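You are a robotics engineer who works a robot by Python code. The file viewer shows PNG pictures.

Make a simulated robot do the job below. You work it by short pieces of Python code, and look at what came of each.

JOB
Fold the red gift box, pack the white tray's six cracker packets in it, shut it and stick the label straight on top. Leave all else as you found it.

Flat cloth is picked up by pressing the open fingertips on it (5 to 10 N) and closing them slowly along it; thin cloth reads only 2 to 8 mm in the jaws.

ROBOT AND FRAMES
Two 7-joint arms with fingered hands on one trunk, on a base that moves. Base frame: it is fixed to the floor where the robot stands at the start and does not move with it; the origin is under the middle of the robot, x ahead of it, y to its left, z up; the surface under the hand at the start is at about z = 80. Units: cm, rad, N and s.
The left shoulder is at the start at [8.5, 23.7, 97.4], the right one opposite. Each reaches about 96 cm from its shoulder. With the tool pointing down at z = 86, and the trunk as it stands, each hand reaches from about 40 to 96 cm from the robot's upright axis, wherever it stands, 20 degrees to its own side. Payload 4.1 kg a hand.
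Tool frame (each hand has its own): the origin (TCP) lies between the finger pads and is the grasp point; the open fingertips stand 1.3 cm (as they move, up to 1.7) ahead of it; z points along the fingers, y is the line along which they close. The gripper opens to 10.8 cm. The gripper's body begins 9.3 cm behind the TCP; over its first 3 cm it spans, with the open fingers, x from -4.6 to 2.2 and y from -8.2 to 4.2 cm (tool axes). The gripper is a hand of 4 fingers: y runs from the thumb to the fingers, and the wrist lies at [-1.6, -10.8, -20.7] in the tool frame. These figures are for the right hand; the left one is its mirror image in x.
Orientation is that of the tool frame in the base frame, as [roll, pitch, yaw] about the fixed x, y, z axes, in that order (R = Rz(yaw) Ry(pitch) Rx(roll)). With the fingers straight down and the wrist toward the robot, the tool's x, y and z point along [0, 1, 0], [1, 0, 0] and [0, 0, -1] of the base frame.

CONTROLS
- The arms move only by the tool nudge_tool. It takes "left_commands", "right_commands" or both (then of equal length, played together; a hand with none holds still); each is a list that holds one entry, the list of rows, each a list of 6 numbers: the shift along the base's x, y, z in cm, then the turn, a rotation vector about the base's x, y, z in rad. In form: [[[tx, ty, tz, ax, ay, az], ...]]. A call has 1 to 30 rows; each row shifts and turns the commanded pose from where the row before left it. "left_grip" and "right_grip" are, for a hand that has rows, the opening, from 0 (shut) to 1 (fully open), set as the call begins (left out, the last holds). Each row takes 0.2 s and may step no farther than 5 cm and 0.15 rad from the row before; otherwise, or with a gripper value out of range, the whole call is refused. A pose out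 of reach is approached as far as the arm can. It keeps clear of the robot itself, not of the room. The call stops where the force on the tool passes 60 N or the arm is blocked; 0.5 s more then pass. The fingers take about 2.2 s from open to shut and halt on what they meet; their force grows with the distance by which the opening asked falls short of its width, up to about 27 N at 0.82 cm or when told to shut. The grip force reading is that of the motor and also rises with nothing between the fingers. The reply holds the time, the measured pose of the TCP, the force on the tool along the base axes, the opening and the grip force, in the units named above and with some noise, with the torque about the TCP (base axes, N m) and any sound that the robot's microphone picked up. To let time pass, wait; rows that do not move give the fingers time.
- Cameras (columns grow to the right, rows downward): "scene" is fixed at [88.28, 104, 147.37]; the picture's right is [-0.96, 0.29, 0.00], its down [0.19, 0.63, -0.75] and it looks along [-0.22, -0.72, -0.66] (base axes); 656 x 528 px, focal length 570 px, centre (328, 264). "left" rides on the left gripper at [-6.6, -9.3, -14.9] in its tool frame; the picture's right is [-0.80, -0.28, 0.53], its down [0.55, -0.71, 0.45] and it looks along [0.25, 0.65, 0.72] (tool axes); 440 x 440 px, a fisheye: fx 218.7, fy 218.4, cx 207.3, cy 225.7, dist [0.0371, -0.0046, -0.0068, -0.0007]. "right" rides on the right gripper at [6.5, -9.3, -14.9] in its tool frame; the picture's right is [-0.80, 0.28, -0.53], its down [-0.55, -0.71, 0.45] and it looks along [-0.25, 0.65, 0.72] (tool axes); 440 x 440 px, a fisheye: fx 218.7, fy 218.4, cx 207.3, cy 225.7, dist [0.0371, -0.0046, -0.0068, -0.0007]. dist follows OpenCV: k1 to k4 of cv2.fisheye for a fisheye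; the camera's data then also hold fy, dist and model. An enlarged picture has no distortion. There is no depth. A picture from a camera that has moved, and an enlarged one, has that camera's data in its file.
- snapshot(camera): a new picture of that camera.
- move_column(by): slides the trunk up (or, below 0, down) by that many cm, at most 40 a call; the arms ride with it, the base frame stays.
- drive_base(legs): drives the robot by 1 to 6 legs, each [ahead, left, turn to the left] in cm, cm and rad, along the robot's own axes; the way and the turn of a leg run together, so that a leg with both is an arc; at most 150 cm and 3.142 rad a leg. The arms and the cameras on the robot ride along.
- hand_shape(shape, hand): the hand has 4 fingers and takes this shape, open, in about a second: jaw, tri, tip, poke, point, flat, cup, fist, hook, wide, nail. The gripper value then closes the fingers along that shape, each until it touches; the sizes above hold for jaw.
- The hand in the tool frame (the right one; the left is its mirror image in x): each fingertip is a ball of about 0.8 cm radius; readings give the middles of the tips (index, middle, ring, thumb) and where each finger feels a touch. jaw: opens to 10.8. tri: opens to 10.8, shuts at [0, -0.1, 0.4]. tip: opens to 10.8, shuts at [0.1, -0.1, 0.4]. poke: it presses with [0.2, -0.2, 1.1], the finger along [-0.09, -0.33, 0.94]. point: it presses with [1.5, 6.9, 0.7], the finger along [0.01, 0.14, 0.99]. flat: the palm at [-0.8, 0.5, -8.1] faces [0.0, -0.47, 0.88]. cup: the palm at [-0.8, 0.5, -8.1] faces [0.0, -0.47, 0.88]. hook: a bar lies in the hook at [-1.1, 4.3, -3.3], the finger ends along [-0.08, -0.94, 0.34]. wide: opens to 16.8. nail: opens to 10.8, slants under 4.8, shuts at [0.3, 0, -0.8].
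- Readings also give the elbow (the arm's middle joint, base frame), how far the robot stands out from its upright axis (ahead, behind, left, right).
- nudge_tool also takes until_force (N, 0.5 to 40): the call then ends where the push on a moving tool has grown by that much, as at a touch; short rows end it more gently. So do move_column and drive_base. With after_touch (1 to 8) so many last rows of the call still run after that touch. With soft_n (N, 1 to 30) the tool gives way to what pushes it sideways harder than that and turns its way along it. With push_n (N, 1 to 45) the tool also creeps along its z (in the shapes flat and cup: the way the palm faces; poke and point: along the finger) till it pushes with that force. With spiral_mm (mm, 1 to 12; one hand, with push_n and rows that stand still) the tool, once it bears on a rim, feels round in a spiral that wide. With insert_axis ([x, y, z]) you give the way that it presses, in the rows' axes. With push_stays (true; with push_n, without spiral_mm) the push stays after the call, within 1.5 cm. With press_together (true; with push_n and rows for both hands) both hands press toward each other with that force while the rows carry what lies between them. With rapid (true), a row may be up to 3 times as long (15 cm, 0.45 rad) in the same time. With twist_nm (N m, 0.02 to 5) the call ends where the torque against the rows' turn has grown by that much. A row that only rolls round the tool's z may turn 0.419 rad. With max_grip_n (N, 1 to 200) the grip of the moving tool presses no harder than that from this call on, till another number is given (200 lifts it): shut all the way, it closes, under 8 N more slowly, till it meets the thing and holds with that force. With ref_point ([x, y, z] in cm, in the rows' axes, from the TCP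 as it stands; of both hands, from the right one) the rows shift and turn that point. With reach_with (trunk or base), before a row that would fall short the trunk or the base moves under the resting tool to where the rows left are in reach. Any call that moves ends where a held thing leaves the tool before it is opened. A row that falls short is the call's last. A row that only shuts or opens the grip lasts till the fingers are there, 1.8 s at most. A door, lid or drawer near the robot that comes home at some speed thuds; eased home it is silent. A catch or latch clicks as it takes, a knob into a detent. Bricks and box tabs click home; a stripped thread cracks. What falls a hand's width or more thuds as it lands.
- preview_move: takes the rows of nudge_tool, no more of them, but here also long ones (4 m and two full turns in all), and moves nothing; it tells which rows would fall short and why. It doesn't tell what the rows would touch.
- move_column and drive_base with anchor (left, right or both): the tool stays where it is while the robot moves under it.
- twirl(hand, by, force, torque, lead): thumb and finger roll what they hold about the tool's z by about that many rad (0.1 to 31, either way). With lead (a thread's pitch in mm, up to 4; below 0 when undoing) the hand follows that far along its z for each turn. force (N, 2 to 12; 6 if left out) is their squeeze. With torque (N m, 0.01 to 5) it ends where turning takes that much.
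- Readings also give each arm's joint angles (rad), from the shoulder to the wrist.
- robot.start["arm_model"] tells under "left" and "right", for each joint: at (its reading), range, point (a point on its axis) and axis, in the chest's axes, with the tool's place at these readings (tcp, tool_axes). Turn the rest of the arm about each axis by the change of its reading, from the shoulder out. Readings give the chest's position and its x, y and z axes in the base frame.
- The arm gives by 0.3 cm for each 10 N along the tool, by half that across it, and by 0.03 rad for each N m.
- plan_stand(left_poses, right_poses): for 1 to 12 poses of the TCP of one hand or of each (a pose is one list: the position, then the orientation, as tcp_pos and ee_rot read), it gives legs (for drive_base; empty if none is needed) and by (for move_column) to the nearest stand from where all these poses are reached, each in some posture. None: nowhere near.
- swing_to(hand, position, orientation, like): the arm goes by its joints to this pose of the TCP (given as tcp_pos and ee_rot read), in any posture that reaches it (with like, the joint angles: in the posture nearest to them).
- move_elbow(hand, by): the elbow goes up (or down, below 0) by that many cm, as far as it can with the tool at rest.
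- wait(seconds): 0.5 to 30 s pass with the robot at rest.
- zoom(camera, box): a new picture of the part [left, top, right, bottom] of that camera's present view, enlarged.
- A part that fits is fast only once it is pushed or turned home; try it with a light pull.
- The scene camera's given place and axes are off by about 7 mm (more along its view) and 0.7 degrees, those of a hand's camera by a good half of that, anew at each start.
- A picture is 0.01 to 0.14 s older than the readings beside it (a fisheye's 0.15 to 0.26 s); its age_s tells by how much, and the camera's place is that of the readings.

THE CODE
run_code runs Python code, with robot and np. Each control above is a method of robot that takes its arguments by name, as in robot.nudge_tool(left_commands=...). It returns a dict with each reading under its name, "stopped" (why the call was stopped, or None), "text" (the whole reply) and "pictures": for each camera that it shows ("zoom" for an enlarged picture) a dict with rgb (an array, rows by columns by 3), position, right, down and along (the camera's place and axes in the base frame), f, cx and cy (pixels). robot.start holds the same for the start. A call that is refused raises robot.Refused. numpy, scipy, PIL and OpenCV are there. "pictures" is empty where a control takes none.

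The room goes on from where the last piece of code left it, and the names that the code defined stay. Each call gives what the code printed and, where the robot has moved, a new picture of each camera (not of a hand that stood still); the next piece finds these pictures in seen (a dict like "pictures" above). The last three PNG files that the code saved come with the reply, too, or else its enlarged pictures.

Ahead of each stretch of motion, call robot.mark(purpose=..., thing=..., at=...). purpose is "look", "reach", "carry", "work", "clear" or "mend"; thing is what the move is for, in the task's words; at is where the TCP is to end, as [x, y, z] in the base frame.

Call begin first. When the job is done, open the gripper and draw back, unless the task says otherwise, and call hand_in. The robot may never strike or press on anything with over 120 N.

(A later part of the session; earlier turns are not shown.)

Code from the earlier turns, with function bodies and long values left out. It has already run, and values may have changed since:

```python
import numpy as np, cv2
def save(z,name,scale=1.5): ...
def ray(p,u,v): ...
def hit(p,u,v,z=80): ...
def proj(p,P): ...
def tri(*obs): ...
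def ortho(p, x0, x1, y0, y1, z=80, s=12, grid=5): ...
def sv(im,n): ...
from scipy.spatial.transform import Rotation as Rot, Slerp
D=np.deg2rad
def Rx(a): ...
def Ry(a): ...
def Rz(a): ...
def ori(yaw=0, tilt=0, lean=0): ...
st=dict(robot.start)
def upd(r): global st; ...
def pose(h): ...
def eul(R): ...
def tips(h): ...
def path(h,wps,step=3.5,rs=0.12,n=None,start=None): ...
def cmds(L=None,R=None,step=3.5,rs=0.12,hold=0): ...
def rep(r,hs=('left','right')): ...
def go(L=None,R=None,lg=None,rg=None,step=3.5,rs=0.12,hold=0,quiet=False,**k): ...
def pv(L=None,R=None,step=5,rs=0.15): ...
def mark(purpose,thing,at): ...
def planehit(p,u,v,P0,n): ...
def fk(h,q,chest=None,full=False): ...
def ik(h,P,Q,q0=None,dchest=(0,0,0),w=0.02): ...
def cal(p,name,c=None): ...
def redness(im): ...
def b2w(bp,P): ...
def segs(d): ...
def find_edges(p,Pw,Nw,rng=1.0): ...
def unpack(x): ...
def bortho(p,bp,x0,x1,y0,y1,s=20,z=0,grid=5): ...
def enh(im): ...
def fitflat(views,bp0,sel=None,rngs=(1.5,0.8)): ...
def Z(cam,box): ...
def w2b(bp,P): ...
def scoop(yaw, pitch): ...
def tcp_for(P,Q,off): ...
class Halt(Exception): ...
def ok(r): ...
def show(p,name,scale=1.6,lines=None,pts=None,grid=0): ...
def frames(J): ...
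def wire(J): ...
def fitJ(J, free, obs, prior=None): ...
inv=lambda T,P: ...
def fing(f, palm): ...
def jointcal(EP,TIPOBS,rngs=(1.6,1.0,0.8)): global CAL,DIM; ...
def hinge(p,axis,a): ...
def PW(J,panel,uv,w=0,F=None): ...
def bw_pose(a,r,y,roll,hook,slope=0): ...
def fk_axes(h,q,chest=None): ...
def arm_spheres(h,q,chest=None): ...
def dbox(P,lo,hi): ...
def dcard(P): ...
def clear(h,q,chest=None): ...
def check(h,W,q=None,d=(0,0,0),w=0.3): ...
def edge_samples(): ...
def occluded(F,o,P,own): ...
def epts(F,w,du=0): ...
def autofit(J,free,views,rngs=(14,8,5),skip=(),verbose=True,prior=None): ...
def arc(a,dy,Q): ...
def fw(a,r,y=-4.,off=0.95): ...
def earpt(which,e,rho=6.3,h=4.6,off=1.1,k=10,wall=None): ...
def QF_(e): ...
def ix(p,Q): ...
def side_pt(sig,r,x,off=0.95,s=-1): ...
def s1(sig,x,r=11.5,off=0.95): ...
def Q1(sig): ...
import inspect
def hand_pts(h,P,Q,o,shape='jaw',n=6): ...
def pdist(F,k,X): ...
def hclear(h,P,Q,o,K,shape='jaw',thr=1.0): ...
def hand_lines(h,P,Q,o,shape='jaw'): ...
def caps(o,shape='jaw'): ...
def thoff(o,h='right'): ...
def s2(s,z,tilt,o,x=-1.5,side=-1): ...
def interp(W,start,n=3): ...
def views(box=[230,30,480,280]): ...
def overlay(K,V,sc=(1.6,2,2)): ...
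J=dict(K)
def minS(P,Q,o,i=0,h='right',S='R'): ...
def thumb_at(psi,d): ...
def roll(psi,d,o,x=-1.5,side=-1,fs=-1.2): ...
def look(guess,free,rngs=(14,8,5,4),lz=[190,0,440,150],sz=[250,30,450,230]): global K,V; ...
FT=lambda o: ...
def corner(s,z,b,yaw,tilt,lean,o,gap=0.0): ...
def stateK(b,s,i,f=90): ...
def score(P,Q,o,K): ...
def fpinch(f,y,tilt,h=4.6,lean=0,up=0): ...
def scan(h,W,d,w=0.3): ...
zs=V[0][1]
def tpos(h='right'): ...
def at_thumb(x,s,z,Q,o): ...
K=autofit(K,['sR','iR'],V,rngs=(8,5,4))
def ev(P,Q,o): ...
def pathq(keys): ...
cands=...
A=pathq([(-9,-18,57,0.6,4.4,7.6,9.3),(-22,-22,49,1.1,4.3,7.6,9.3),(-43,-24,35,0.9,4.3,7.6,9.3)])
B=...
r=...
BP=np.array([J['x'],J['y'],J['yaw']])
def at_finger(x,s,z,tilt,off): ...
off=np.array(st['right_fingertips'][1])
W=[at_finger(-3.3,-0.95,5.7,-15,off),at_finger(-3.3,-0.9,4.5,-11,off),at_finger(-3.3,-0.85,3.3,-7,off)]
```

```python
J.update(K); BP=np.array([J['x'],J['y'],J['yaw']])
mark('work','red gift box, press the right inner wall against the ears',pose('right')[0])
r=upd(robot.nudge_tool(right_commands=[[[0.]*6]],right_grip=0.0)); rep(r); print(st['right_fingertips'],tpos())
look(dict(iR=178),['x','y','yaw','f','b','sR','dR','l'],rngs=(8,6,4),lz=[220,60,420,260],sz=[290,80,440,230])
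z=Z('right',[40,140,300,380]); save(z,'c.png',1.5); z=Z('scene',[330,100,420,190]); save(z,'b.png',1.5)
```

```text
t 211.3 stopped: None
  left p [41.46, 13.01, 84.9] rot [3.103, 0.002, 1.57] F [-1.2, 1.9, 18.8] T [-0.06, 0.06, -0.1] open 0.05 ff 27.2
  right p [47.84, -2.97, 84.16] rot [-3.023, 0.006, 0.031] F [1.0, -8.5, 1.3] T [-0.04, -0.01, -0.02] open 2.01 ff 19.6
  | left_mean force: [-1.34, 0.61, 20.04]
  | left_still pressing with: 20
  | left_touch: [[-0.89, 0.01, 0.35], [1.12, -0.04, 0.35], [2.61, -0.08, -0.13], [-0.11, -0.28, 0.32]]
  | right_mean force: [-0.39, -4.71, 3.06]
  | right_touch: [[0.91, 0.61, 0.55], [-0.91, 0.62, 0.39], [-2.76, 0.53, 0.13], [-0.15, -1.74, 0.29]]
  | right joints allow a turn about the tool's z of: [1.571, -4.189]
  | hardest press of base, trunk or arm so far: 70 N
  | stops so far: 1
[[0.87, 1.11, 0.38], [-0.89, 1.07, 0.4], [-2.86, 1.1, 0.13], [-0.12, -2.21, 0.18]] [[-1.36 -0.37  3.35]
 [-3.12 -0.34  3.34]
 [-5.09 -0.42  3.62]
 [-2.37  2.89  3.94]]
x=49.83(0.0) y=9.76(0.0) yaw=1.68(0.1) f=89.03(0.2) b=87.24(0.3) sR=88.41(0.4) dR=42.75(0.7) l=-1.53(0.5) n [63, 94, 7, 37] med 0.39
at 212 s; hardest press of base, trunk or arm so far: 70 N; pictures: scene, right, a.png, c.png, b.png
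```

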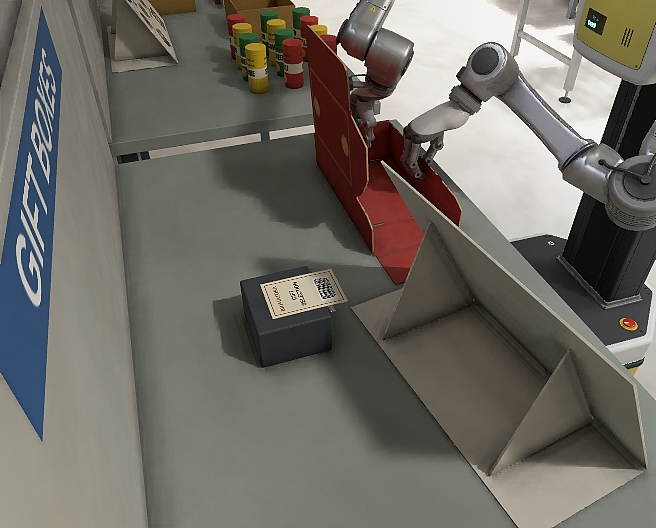

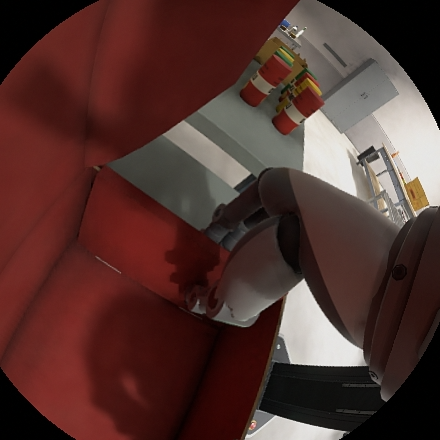

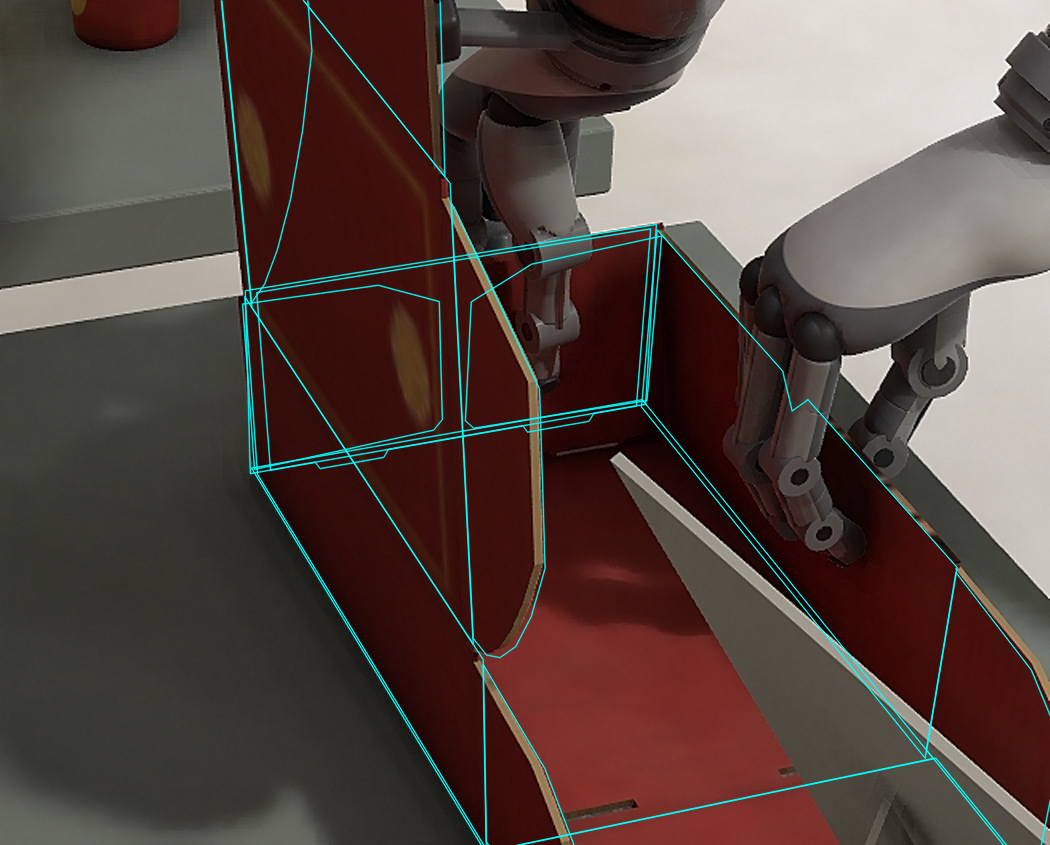

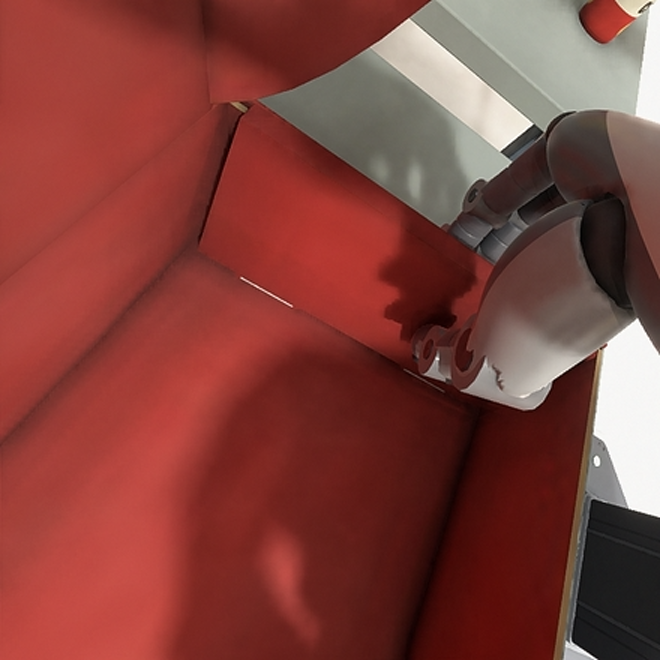

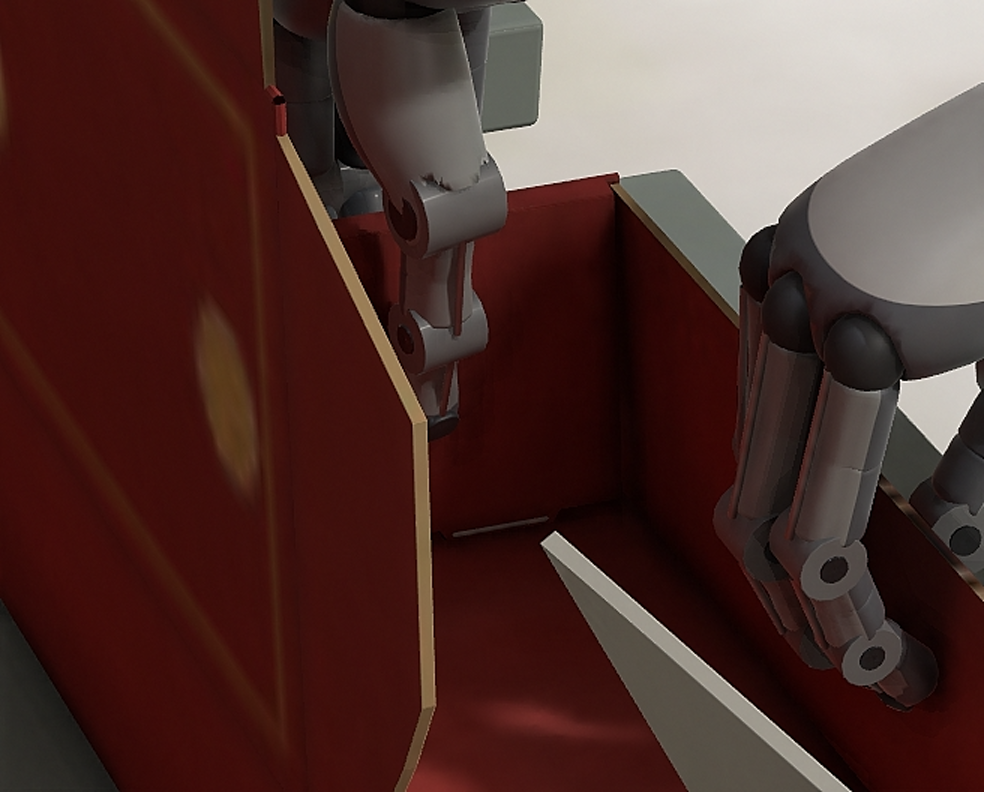

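```python
J.update(K); BP=np.array([J['x'],J['y'],J['yaw']])
r=upd(robot.nudge_tool(right_commands=[[[0,-0.2,0,0,0,0]]*2+[[0.]*6]*4])); rep(r); print(st['right_fingertips'],tpos())
z=Z('right',[40,140,300,380]); save(z,'c.png',1.5); z=Z('scene',[330,100,420,190]); save(z,'b.png',1.5)
```

```text
t 213.3 stopped: None
  left p [41.38, 13.13, 84.92] rot [3.103, 0.002, 1.572] F [-2.2, 3.1, 19.5] T [0.02, 0.06, -0.06] open 0.03 ff 26.8
  right p [47.78, -3.41, 84.18] rot [-3.016, 0.002, 0.028] F [5.7, -3.2, 1.6] T [0.04, 0.03, -0.14] open 1.31 ff 27.0
  | left_mean force: [-1.78, 2.71, 20.06]
  | left_still pressing with: 20
  | left_touch: [[-0.9, -0.01, 0.27], [1.1, -0.03, 0.31], [2.69, -0.11, -0.11], [-0.08, -0.24, 0.22]]
  | right_mean force: [5.24, -3.45, 1.63]
  | right_touch: [[0.96, 0.2, 0.36], [-1.0, 0.34, 0.38], [-2.82, 0.22, -0.01], [-0.08, -1.95, 0.28]]
  | right joints allow a turn about the tool's z of: [1.571, -4.189]
  | hardest press of base, trunk or arm so far: 70 N
  | stops so far: 1
[[0.91, 0.73, 0.27], [-0.97, 0.79, 0.37], [-2.85, 0.84, 0.03], [-0.21, -2.52, 0.14]] [[-1.53 -0.63  3.52]
 [-3.41 -0.67  3.42]
 [-5.29 -0.76  3.75]
 [-2.65  2.58  4.06]]
at 213 s; hardest press of base, trunk or arm so far: 70 N; pictures: scene, c.png, b.png
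```

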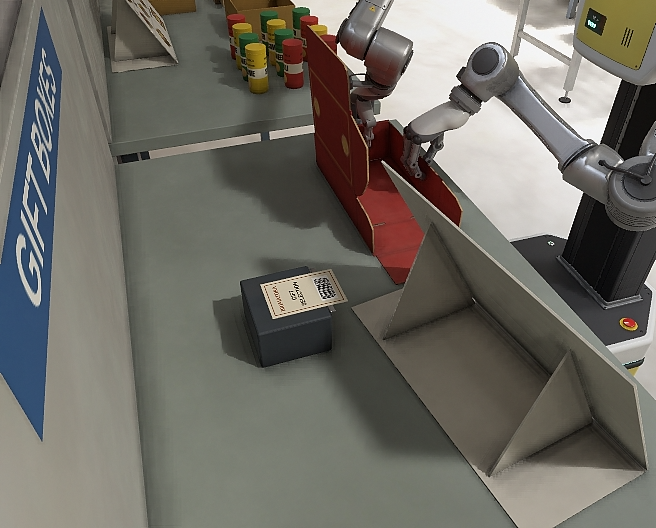

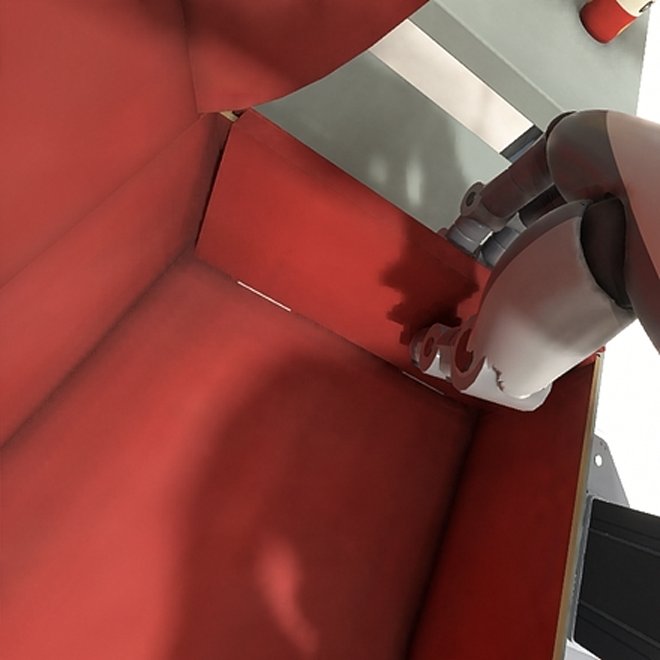

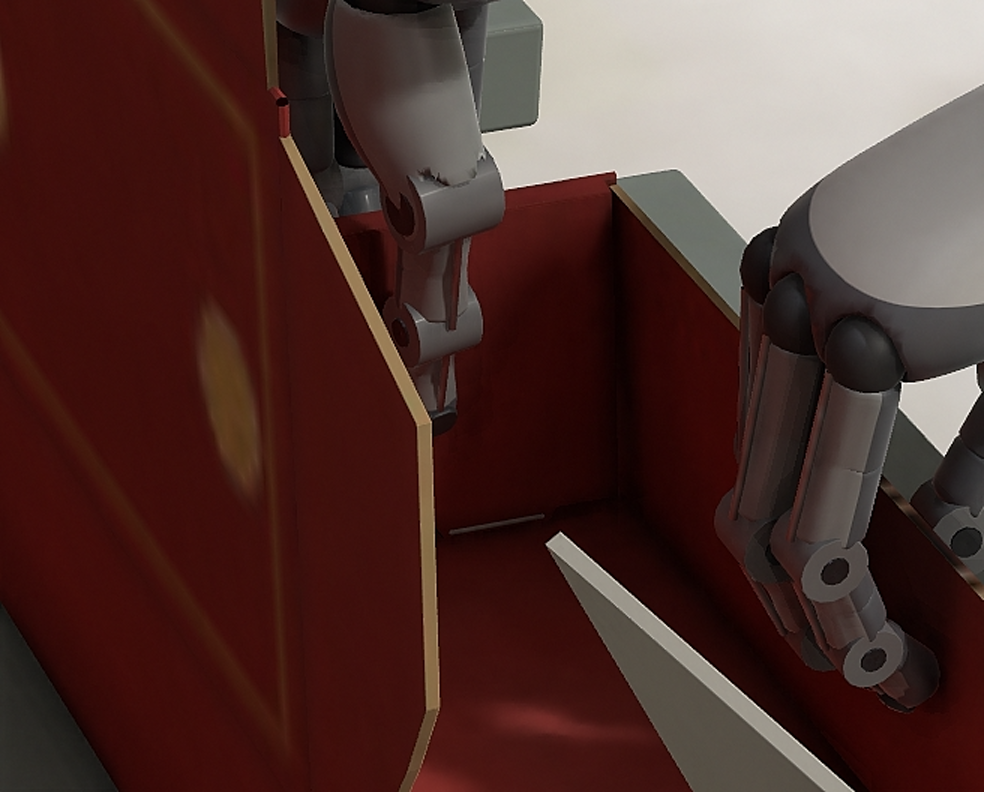

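```python
V=views([290,80,440,230]); V.append(('left',Z('left',[300,80,400,180])))
K=dict(J); K['iR']=168; K=autofit(K,['x','y','yaw','f','b','sR'],V,rngs=(6,4))
za=Z('right',[80,140,160,220]); zb=Z('right',[70,200,170,300])
show(cal(za,'right'),'a.png',1.4); show(cal(zb,'right'),'b.png',1.4,lines=wire(K)); show(cal(V[3][1],'left'),'c.png',1.4)
```

```text
x=49.86(0.0) y=9.74(0.0) yaw=1.94(0.1) f=89.18(0.2) b=87.36(0.1) sR=87.83(0.3) n [64, 92, 10, 8] med 0.41
at 213 s; hardest press of base, trunk or arm so far: 70 N; pictures: a.png, b.png, c.png
```

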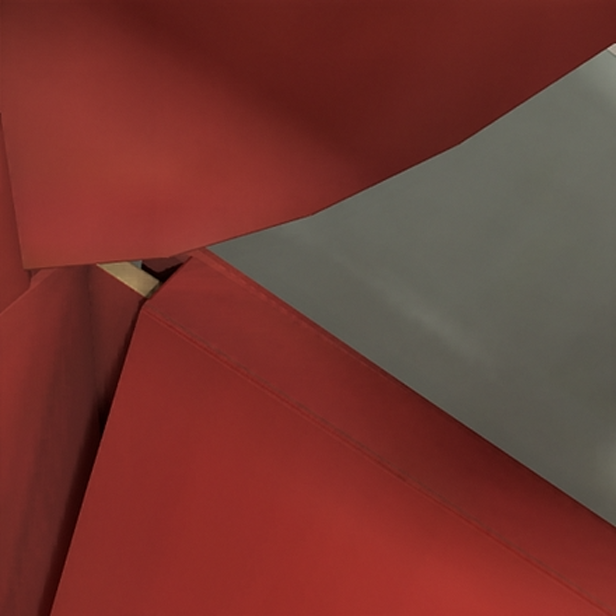

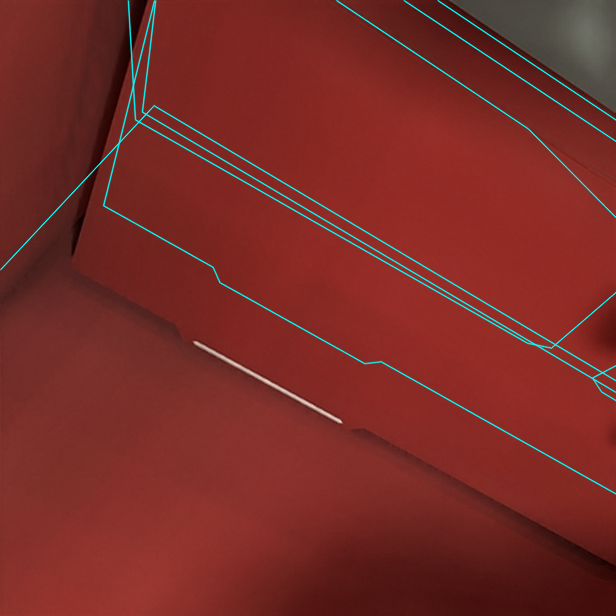

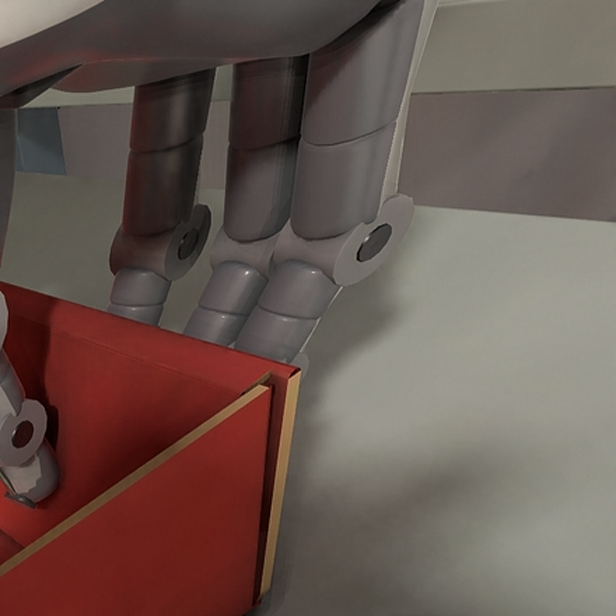

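```python
J.update(K); BP=np.array([J['x'],J['y'],J['yaw']])
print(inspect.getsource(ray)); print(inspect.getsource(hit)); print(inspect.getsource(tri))
def bray(p,nm,px,sc):
    p=cal(p,nm); uv=(np.array(px,float)+0.5)/sc-0.5; d=ray(p,uv).reshape(-1,3)[0]; return w2b(BP,p['position'])[0],Rz(BP[2]).T@d
def bhit(p,nm,px,sc,ax,val):
    c,d=bray(p,nm,px,sc); return c+d*(val-c[ax])/d[ax]
for px in ((194,342),(342,422),(72,262),(186,340),(347,431)): print(px,[(bhit(zb,'right',px,1.4,2,z)+[0,13.17,0]).round(2) for z in (0,0.3,0.6)])
for px in ((143,305),(198,254),(205,247)): print(px,[(bhit(za,'right',px,1.4,2,z)+[0,13.17,0]).round(2) for z in (7.6,7.9,8.2)])
zs=Z('scene',[330,100,420,190])
for px in ((452,533),(545,517),(612,175),(610,186)): print(px,[(bhit(zs,'scene',px,1.5,2,z)+[0,13.17,0]).round(2) for z in ((0,0.3,0.6) if px[1]>400 else (7.6,7.9,8.2))])
```

```text
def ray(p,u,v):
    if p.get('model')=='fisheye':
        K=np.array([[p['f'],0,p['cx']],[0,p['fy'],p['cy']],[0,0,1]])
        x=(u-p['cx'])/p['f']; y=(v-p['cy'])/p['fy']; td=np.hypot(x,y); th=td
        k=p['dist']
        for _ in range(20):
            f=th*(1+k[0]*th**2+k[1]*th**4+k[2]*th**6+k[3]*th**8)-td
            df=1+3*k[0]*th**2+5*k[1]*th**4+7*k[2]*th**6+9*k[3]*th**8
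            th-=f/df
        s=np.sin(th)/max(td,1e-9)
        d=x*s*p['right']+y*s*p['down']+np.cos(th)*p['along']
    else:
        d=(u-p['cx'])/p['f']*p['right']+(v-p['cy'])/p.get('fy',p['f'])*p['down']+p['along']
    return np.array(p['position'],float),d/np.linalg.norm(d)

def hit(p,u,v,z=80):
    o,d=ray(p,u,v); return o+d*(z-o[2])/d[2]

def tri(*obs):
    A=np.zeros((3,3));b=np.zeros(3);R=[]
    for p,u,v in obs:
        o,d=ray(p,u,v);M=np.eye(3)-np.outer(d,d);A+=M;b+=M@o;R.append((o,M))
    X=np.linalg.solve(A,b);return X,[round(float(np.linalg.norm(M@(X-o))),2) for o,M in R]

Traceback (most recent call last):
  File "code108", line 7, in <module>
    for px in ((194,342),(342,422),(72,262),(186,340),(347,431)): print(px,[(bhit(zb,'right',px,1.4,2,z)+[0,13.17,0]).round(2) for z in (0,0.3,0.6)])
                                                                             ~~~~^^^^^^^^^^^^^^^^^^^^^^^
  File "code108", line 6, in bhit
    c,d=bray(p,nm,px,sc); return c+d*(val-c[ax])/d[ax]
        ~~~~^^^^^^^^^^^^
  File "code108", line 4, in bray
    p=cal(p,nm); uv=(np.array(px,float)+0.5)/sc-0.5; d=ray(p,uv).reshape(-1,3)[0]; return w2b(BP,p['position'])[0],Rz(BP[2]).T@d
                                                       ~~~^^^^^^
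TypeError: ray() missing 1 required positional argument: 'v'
at 213 s; hardest press of base, trunk or arm so far: 70 N; pictures: none, as the robot has not moved
```

```python
def bray(p,nm,px,sc):
    p=cal(p,nm); uv=(np.array(px,float)+0.5)/sc-0.5; c,d=ray(p,*uv); return w2b(BP,c)[0],Rz(BP[2]).T@d
for px in ((194,342),(342,422),(72,262),(186,340),(347,431)): print(px,[(bhit(zb,'right',px,1.4,2,z)+[0,13.17,0]).round(2) for z in (0,0.3,0.6)])
for px in ((143,305),(198,254),(205,247)): print(px,[(bhit(za,'right',px,1.4,2,z)+[0,13.17,0]).round(2) for z in (7.6,7.9,8.2)])
zs=Z('scene',[330,100,420,190])
for px in ((452,533),(545,517),(612,175),(610,186)): print(px,[(bhit(zs,'scene',px,1.5,2,z)+[0,13.17,0]).round(2) for z in ((0,0.3,0.6) if px[1]>400 else (7.6,7.9,8.2))])
```

```text
(194, 342) [array([5.51, 3.08, 0.  ]), array([5.48, 3.15, 0.3 ]), array([5.46, 3.21, 0.6 ])]
(342, 422) [array([2.85, 3.08, 0.  ]), array([2.86, 3.15, 0.3 ]), array([2.88, 3.21, 0.6 ])]
(72, 262) [array([7.69, 2.9 , 0.  ]), array([7.63, 2.96, 0.3 ]), array([7.58, 3.03, 0.6 ])]
(186, 340) [array([5.63, 3.11, 0.  ]), array([5.6 , 3.18, 0.3 ]), array([5.57, 3.24, 0.6 ])]
(347, 431) [array([2.7 , 3.17, 0.  ]), array([2.72, 3.23, 0.3 ]), array([2.73, 3.3 , 0.6 ])]
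(143, 305) [array([7.94, 0.57, 7.6 ]), array([7.84, 0.74, 7.9 ]), array([7.74, 0.9 , 8.2 ])]
(198, 254) [array([ 7.94, -0.23,  7.6 ]), array([ 7.84, -0.04,  7.9 ]), array([7.74, 0.14, 8.2 ])]
(205, 247) [array([ 7.94, -0.34,  7.6 ]), array([ 7.84, -0.15,  7.9 ]), array([7.74, 0.04, 8.2 ])]
(452, 533) [array([-3.49,  3.02,  0.  ]), array([-3.29,  3.49,  0.3 ]), array([-3.09,  3.95,  0.6 ])]
(545, 517) [array([-6.05,  3.06,  0.  ]), array([-5.83,  3.52,  0.3 ]), array([-5.62,  3.99,  0.6 ])]
(612, 175) [array([-8.72, -0.09,  7.6 ]), array([-8.47,  0.45,  7.9 ]), array([-8.21,  0.99,  8.2 ])]
(610, 186) [array([-8.44,  0.44,  7.6 ]), array([-8.18,  0.98,  7.9 ]), array([-7.93,  1.52,  8.2 ])]
at 213 s; hardest press of base, trunk or arm so far: 70 N; pictures: 377_zoom.png
```

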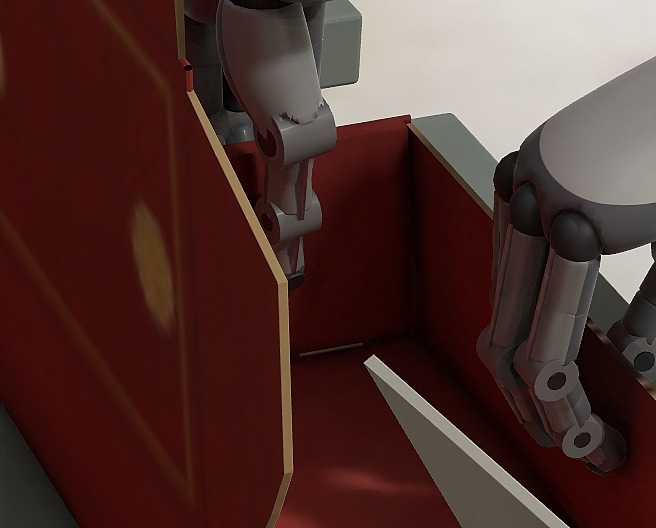

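```python
p,R=pose('right'); offc=np.array([-1.0,0.3,0.38]); C=p+R@offc; ax=Rz(BP[2])@[1,0,0]
Q=Rot.from_rotvec(ax*D(11)).as_matrix()@R; print(Q[:,2],R[:,2])
e=(tcp_for(C+[0.1,-0.1,0],Q,offc),Q)
mark('work','red gift box, press the right inner wall against the ears',e[0])
r=ok(go(R=[e],rs=0.03,hold=3)); print(st['right_fingertips'],tpos())
z=Z('right',[40,140,300,380]); save(z,'c.png',1.5); z=Z('scene',[330,100,420,190]); save(z,'b.png',1.5)
```

```text
[-0.01  0.31 -0.95] [-0.01  0.13 -0.99]
t 215.8 stopped: None
  right p [47.91, -3.73, 83.96] rot [-2.832, 0.006, 0.035] F [5.2, -4.6, -2.0] T [-0.19, -0.09, 0.03] open 1.3 ff 27.0
  | left_mean force: [-3.71, 3.4, 19.75]
  | left_still pressing with: 20
  | left_touch: [[-0.86, 0.06, 0.32], [1.15, -0.08, 0.4], [2.67, -0.17, -0.11], [-0.23, -0.31, 0.34]]
  | right_mean force: [4.72, -4.51, -3.11]
  | right_touch: [[0.66, 0.01, 0.39], [-0.81, 0.17, 0.55], [-2.83, -0.1, 0.1], [-0.18, -2.18, 0.34]]
  | right joints allow a turn about the tool's z of: [6.283, -4.363]
  | hardest press of base, trunk or arm so far: 70 N
  | stops so far: 1
[[0.69, 0.32, 0.27], [-1.02, 0.52, 0.08], [-2.8, 0.5, -0.15], [-0.17, -2.66, 0.3]] [[-1.71 -0.45  3.3 ]
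 [-3.42 -0.7   3.43]
 [-5.2  -0.75  3.67]
 [-2.57  2.4   4.19]]
at 216 s; hardest press of base, trunk or arm so far: 70 N; pictures: scene, right, c.png, b.png
```

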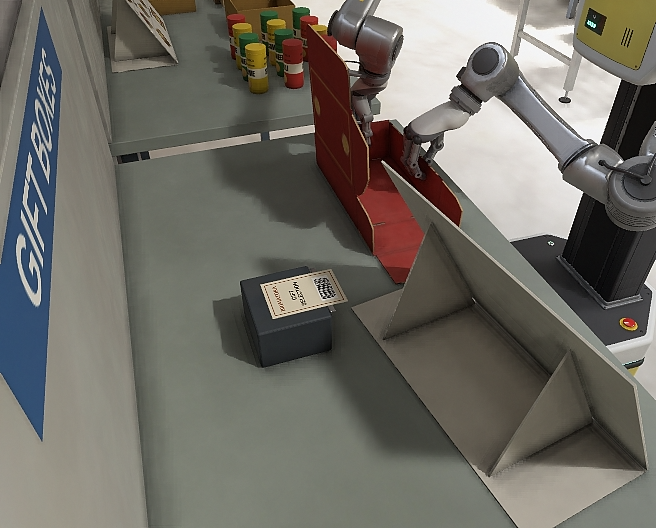

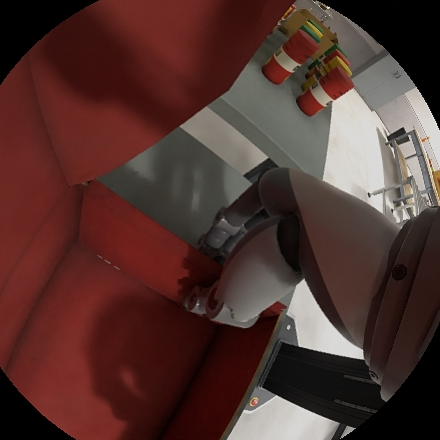

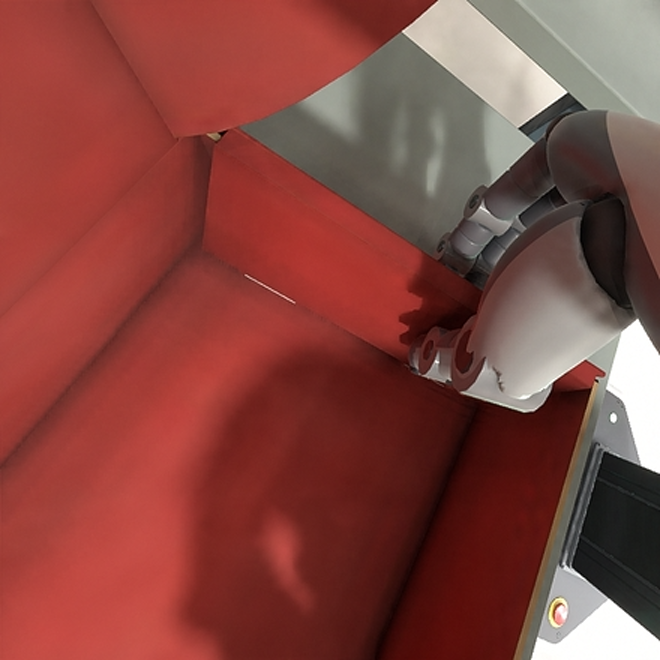

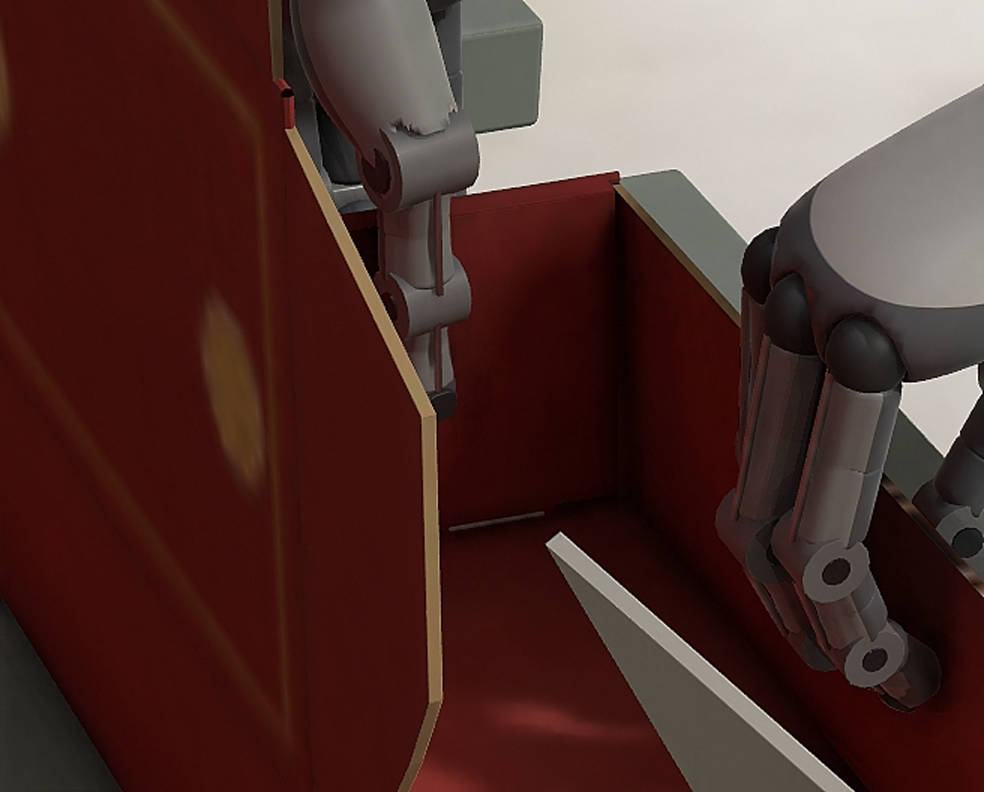

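```python
Q=Rz(BP[2])@ori(-90,4,0)
e=(tcp_for(b2w(BP,[-2.0,-(13.17-0.75),1.35])[0],Q,np.array([0,0,0.45])),Q)
K=dict(J); K.update(iR=165,sR=88); print(hclear('right',*e,4.4,K,thr=1.5))
X,r_,nm=hand_pts('right',*e,2); XL,rl,nl=hand_pts('left',*pose('left'),0.3); d=np.linalg.norm(X[:,None]-XL[None],axis=2)-r_[:,None]-rl[None]; i,j=np.unravel_index(d.argmin(),d.shape); print(d.min(),nm[i],nl[j])
r=pv(R=[e])
if 'every row' in r['text']:
    mark('work','red gift box, press the right inner wall against the ears',e[0])
    p,R=pose('right')
    ok(go(R=[(p+[0,0.15,0],R),(p+[0,0.35,-0.3],R),e],rg=4.4/10.8,step=0.5,rs=0.06)); print(st['right_fingertips'],tpos())
    r=upd(robot.nudge_tool(right_commands=[[[0.]*6]*8],right_grip=0.0)); rep(r); print(st['right_fingertips'],tpos())
    z=Z('right',[40,140,300,380]); save(z,'c.png',1.5); z=Z('scene',[330,100,420,190]); save(z,'b.png',1.5)
```

```text
{'floor': ('th2', 0.4), 'sR': ('ri3', 1.2), 'iR': ('th2', 0.4), 'table': ('th2', 0.6)}
1.8354691678769084 wr pa1
every row is in reach
right fingertips at the last pose, as now bent (base frame): [[48.7, -2.7, 82.0], [47.0, -2.9, 82.1], [45.2, -2.9, 82.3], [47.7, 0.3, 81.7]]
t 218.6 stopped: None
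  right p [48.03, -2.23, 82.03] rot [3.081, 0.004, 0.037] F [-0.3, 1.2, 0.5] T [0.0, -0.01, 0.0] open 4.72 ff 0.0
  | left_still pressing with: 20
  | left_touch: [[-0.94, -0.01, 0.28], [1.08, -0.08, 0.25], [2.68, -0.01, -0.08], [-0.07, -0.41, 0.3]]
  | right_touch: [-, -, -, [-0.23, -2.65, 0.64]]
  | right joints allow a turn about the tool's z of: [0.698, -2.094]
  | hardest press of base, trunk or arm so far: 70 N
  | stops so far: 1
[[0.92, 3.0, 0.42], [-0.97, 3.06, 0.4], [-2.68, 3.0, 0.11], [-0.31, -3.38, 0.34]] [[-1.3  -1.75  1.49]
 [-3.19 -1.81  1.52]
 [-4.9  -1.74  1.81]
 [-2.55  4.62  1.19]]
t 221.5 stopped: None
  left p [41.39, 13.2, 84.89] rot [3.103, 0.004, 1.573] F [-0.8, 5.8, 18.8] T [0.01, 0.08, -0.05] open 0.03 ff 27.7
  right p [48.17, -2.81, 82.16] rot [3.075, 0.001, 0.029] F [1.9, -12.2, 0.3] T [-0.03, 0.0, -0.16] open 1.09 ff 27.2
  | left_mean force: [-1.88, 3.79, 19.56]
  | left_still pressing with: 20
  | left_touch: [[-0.86, -0.04, 0.39], [1.06, -0.07, 0.3], [2.75, -0.13, -0.07], [-0.12, -0.33, 0.31]]
  | right_mean force: [0.66, -5.23, 0.32]
  | right_touch: [[1.29, 0.4, 0.25], [-0.91, 0.33, 0.28], [-2.67, 0.51, -0.12], [0.17, -0.47, 0.02]]
  | right joints allow a turn about the tool's z of: [0.698, -2.094]
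  | hardest press of base, trunk or arm so far: 70 N
  | stops so far: 1
[[1.3, 0.77, 0.42], [-0.9, 0.92, 0.32], [-2.7, 1.01, -0.06], [0.03, -1.13, 0.02]] [[-0.82 -0.12  1.49]
 [-3.02 -0.25  1.6 ]
 [-4.82 -0.3   1.99]
 [-2.08  1.81  1.76]]
at 222 s; hardest press of base, trunk or arm so far: 70 N; pictures: scene, right, c.png, b.png
```

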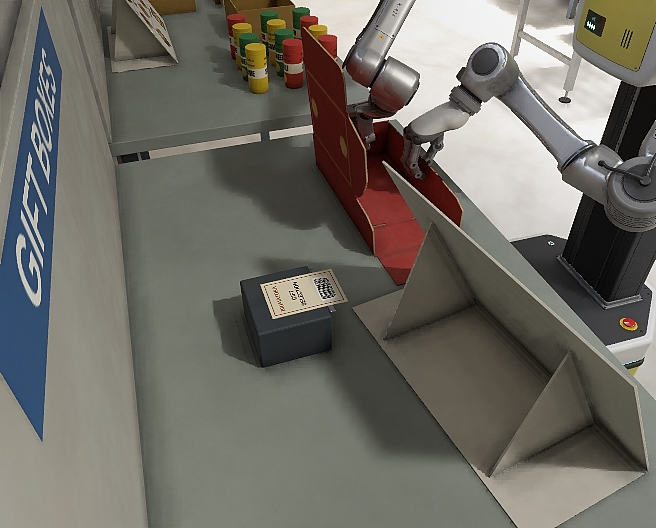

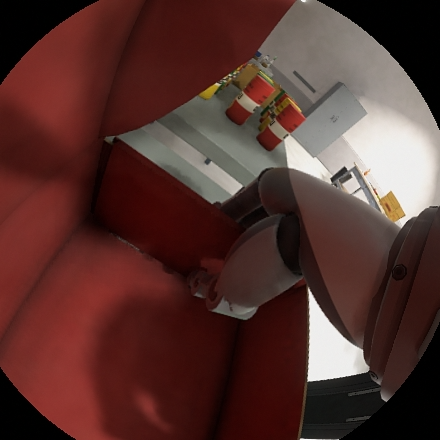

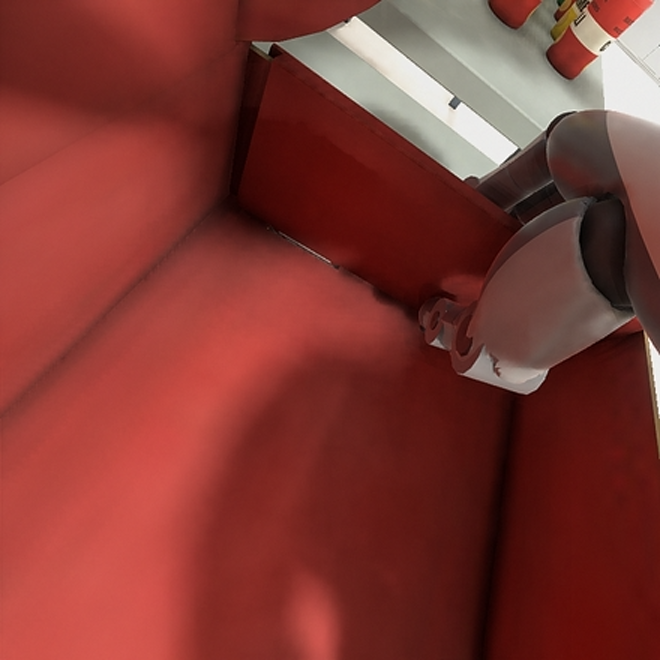

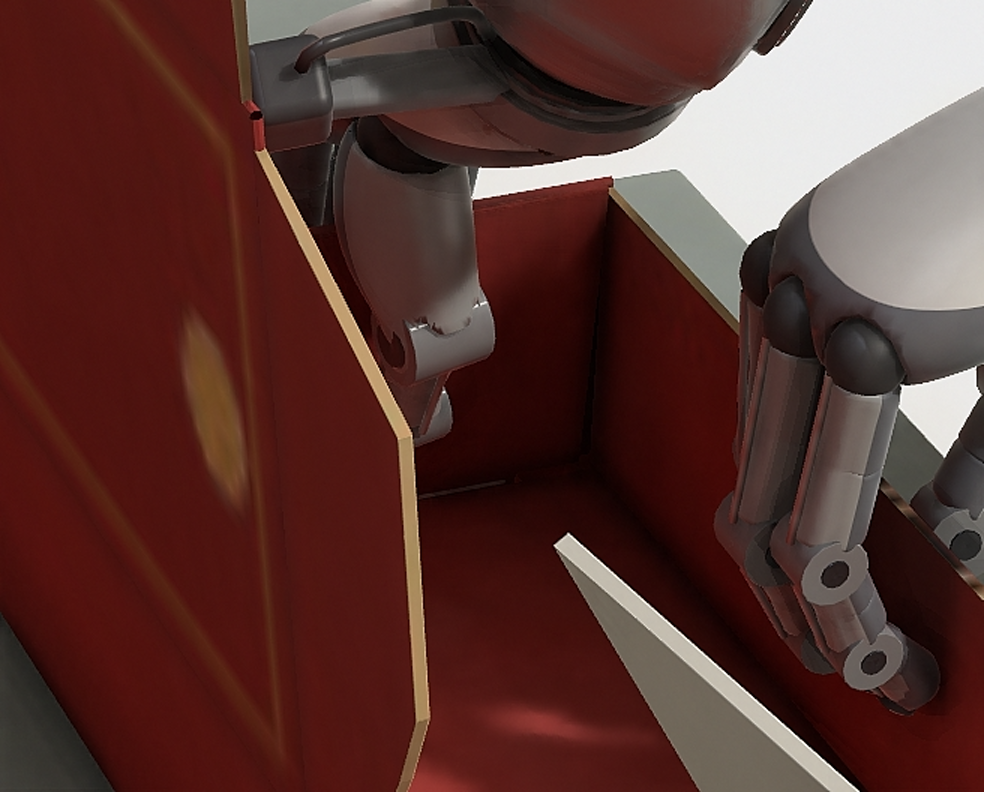

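```python
print(r['text'])
V=views([290,80,440,230]); V.append(('left',Z('left',[200,60,420,280])))
K=dict(J); K['iR']=178; K=autofit(K,['x','y','yaw','f','b','sR','l'],V,rngs=(8,6,4),skip=('iR','dR'))
za=Z('right',[85,205,165,285]); zb=Z('right',[80,110,160,190])
show(cal(za,'right'),'a.png',1.6); show(cal(zb,'right'),'b.png',1.6); show(cal(V[3][1],'left'),'c.png',1.6,lines=wire(K))
```

```text
time: 221.5
left_tcp_pos: [41.39, 13.2, 84.89]
left_ee_rot: [3.103, 0.004, 1.573]
left_ft_force: [-0.8, 5.8, 18.8]
left_mean force: [-1.88, 3.79, 19.56]
left_still pressing with: 20
left_wrist_torque: [0.01, 0.08, -0.05]
left_opening: 0.03
left_finger_force: 27.7
left_shape: jaw
left_fingertips: [[-0.88, 0.56, 0.3], [1.06, 0.51, 0.29], [2.79, 0.47, 0.04], [-0.12, -0.8, 0.16]]
left_touch: [[-0.86, -0.04, 0.39], [1.06, -0.07, 0.3], [2.75, -0.13, -0.07], [-0.12, -0.33, 0.31]]
left_joint angles: [0.712, 0.639, -0.892, 2.145, 0.347, -1.676, 1.21]
left_elbow: [15.18, 43.06, 92.84]
right_tcp_pos: [48.17, -2.81, 82.16]
right_ee_rot: [3.075, 0.001, 0.029]
right_ft_force: [1.9, -12.2, 0.3]
right_mean force: [0.66, -5.23, 0.32]
right_wrist_torque: [-0.03, 0.0, -0.16]
right_opening: 1.09
right_finger_force: 27.2
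right_shape: jaw
right_fingertips: [[1.3, 0.77, 0.42], [-0.9, 0.92, 0.32], [-2.7, 1.01, -0.06], [0.03, -1.13, 0.02]]
right_touch: [[1.29, 0.4, 0.25], [-0.91, 0.33, 0.28], [-2.67, 0.51, -0.12], [0.17, -0.47, 0.02]]
right_joint angles: [1.759, 0.145, -2.187, 0.833, -1.262, 1.552, -0.719]
right_elbow: [27.26, -12.02, 119.35]
right joints allow a turn about the tool's z of: [0.698, -2.094]
trunk travel left (down, up): [-65.7, 28.3]
robot x, y, heading: [-19.06, 1.25, 0.001]
stands out: [74.9, 28.9, 49.3, 31.4]
chest position: [-18.51, 1.53, 114.65]
chest axes: [[1.0, -0.0003, -0.0029], [0.0003, 1.0, 0.0001], [0.0029, -0.0001, 1.0]]
hardest press of base, trunk or arm so far: 70 N
stops so far: 1
x=49.90(0.0) y=9.89(0.0) yaw=2.52(0.1) f=89.27(0.2) b=86.22(0.3) sR=90.20(0.5) l=-2.26(0.6) n [67, 87, 0, 41] med 0.56
at 222 s; hardest press of base, trunk or arm so far: 70 N; pictures: a.png, b.png, c.png
```

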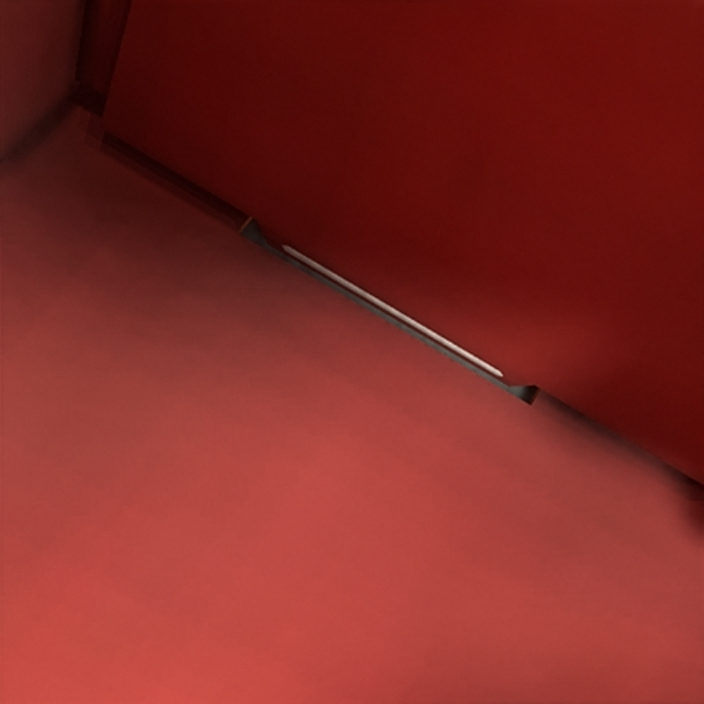

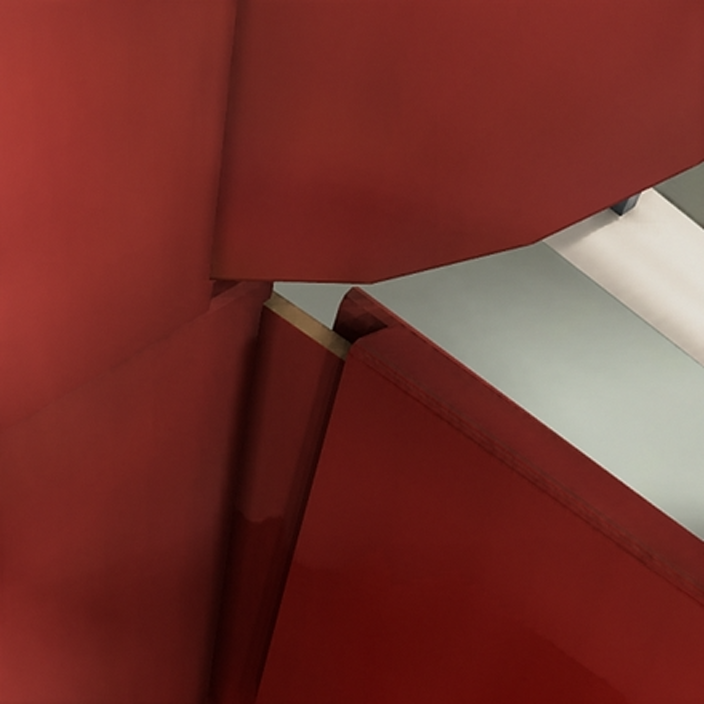

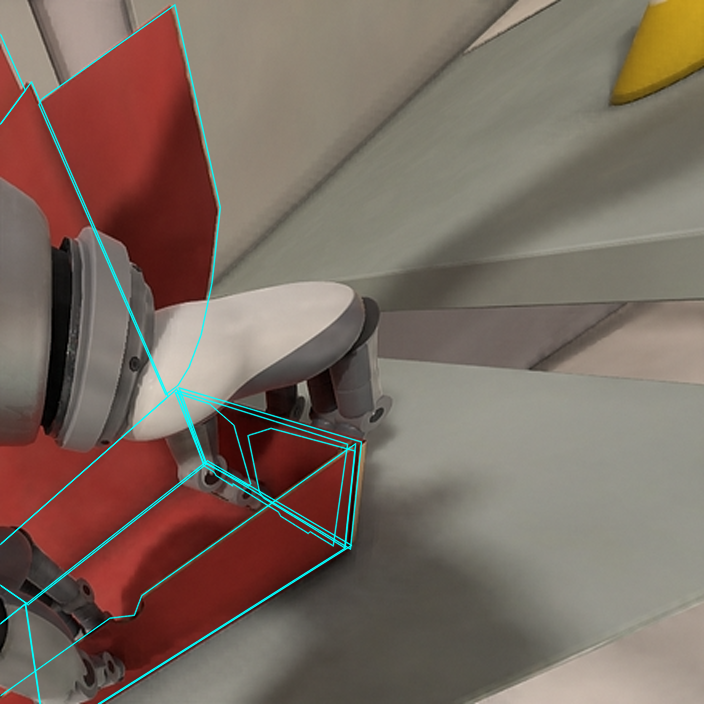

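```python
J.update(K); BP=np.array([J['x'],J['y'],J['yaw']])
mark('work','red gift box, press the right tabs into their slots',pose('right')[0]-[0,0,0.4])
r=upd(robot.nudge_tool(right_commands=[[[0,-0.2,0,0,0,0]]*2+[[0.]*6]*6],push_n=20)); rep(r); print(st['right_fingertips'],tpos())
za=Z('right',[85,195,165,275]); show(cal(za,'right'),'a.png',1.6); z=Z('scene',[330,100,420,190]); save(z,'b.png',1.5)
```

```text
t 223.6 stopped: None
  left p [41.3, 13.18, 84.95] rot [3.1, 0.004, 1.572] F [-0.7, 5.1, 19.9] T [0.0, 0.01, -0.07] open 0.03 ff 27.1
  right p [48.05, -2.96, 81.91] rot [3.077, 0.0, 0.03] F [-1.0, -5.2, 19.0] T [-0.04, 0.01, -0.11] open 1.1 ff 26.9
  | left_mean force: [-0.01, 4.78, 19.19]
  | left_still pressing with: 20
  | left_touch: [[-0.85, -0.01, 0.37], [1.14, 0.02, 0.34], [2.7, -0.07, -0.07], [-0.12, -0.35, 0.3]]
  | right_mean force: [-0.69, -5.73, 18.83]
  | right_touch: [[1.16, 0.33, 0.3], [-0.84, 0.31, 0.25], [-2.66, 0.3, -0.22], [0.14, -0.58, 0.05]]
  | right joints allow a turn about the tool's z of: [0.698, -2.094]
  | heard: click, click
  | hardest press of base, trunk or arm so far: 70 N
  | stops so far: 1
[[1.1, 0.67, 0.26], [-0.91, 0.8, 0.31], [-2.81, 0.96, -0.1], [0.12, -1.15, 0.03]] [[-1.33 -0.29  1.39]
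 [-3.34 -0.39  1.35]
 [-5.24 -0.5   1.77]
 [-2.28  1.56  1.51]]
at 224 s; hardest press of base, trunk or arm so far: 70 N; pictures: scene, right, a.png, b.png
```

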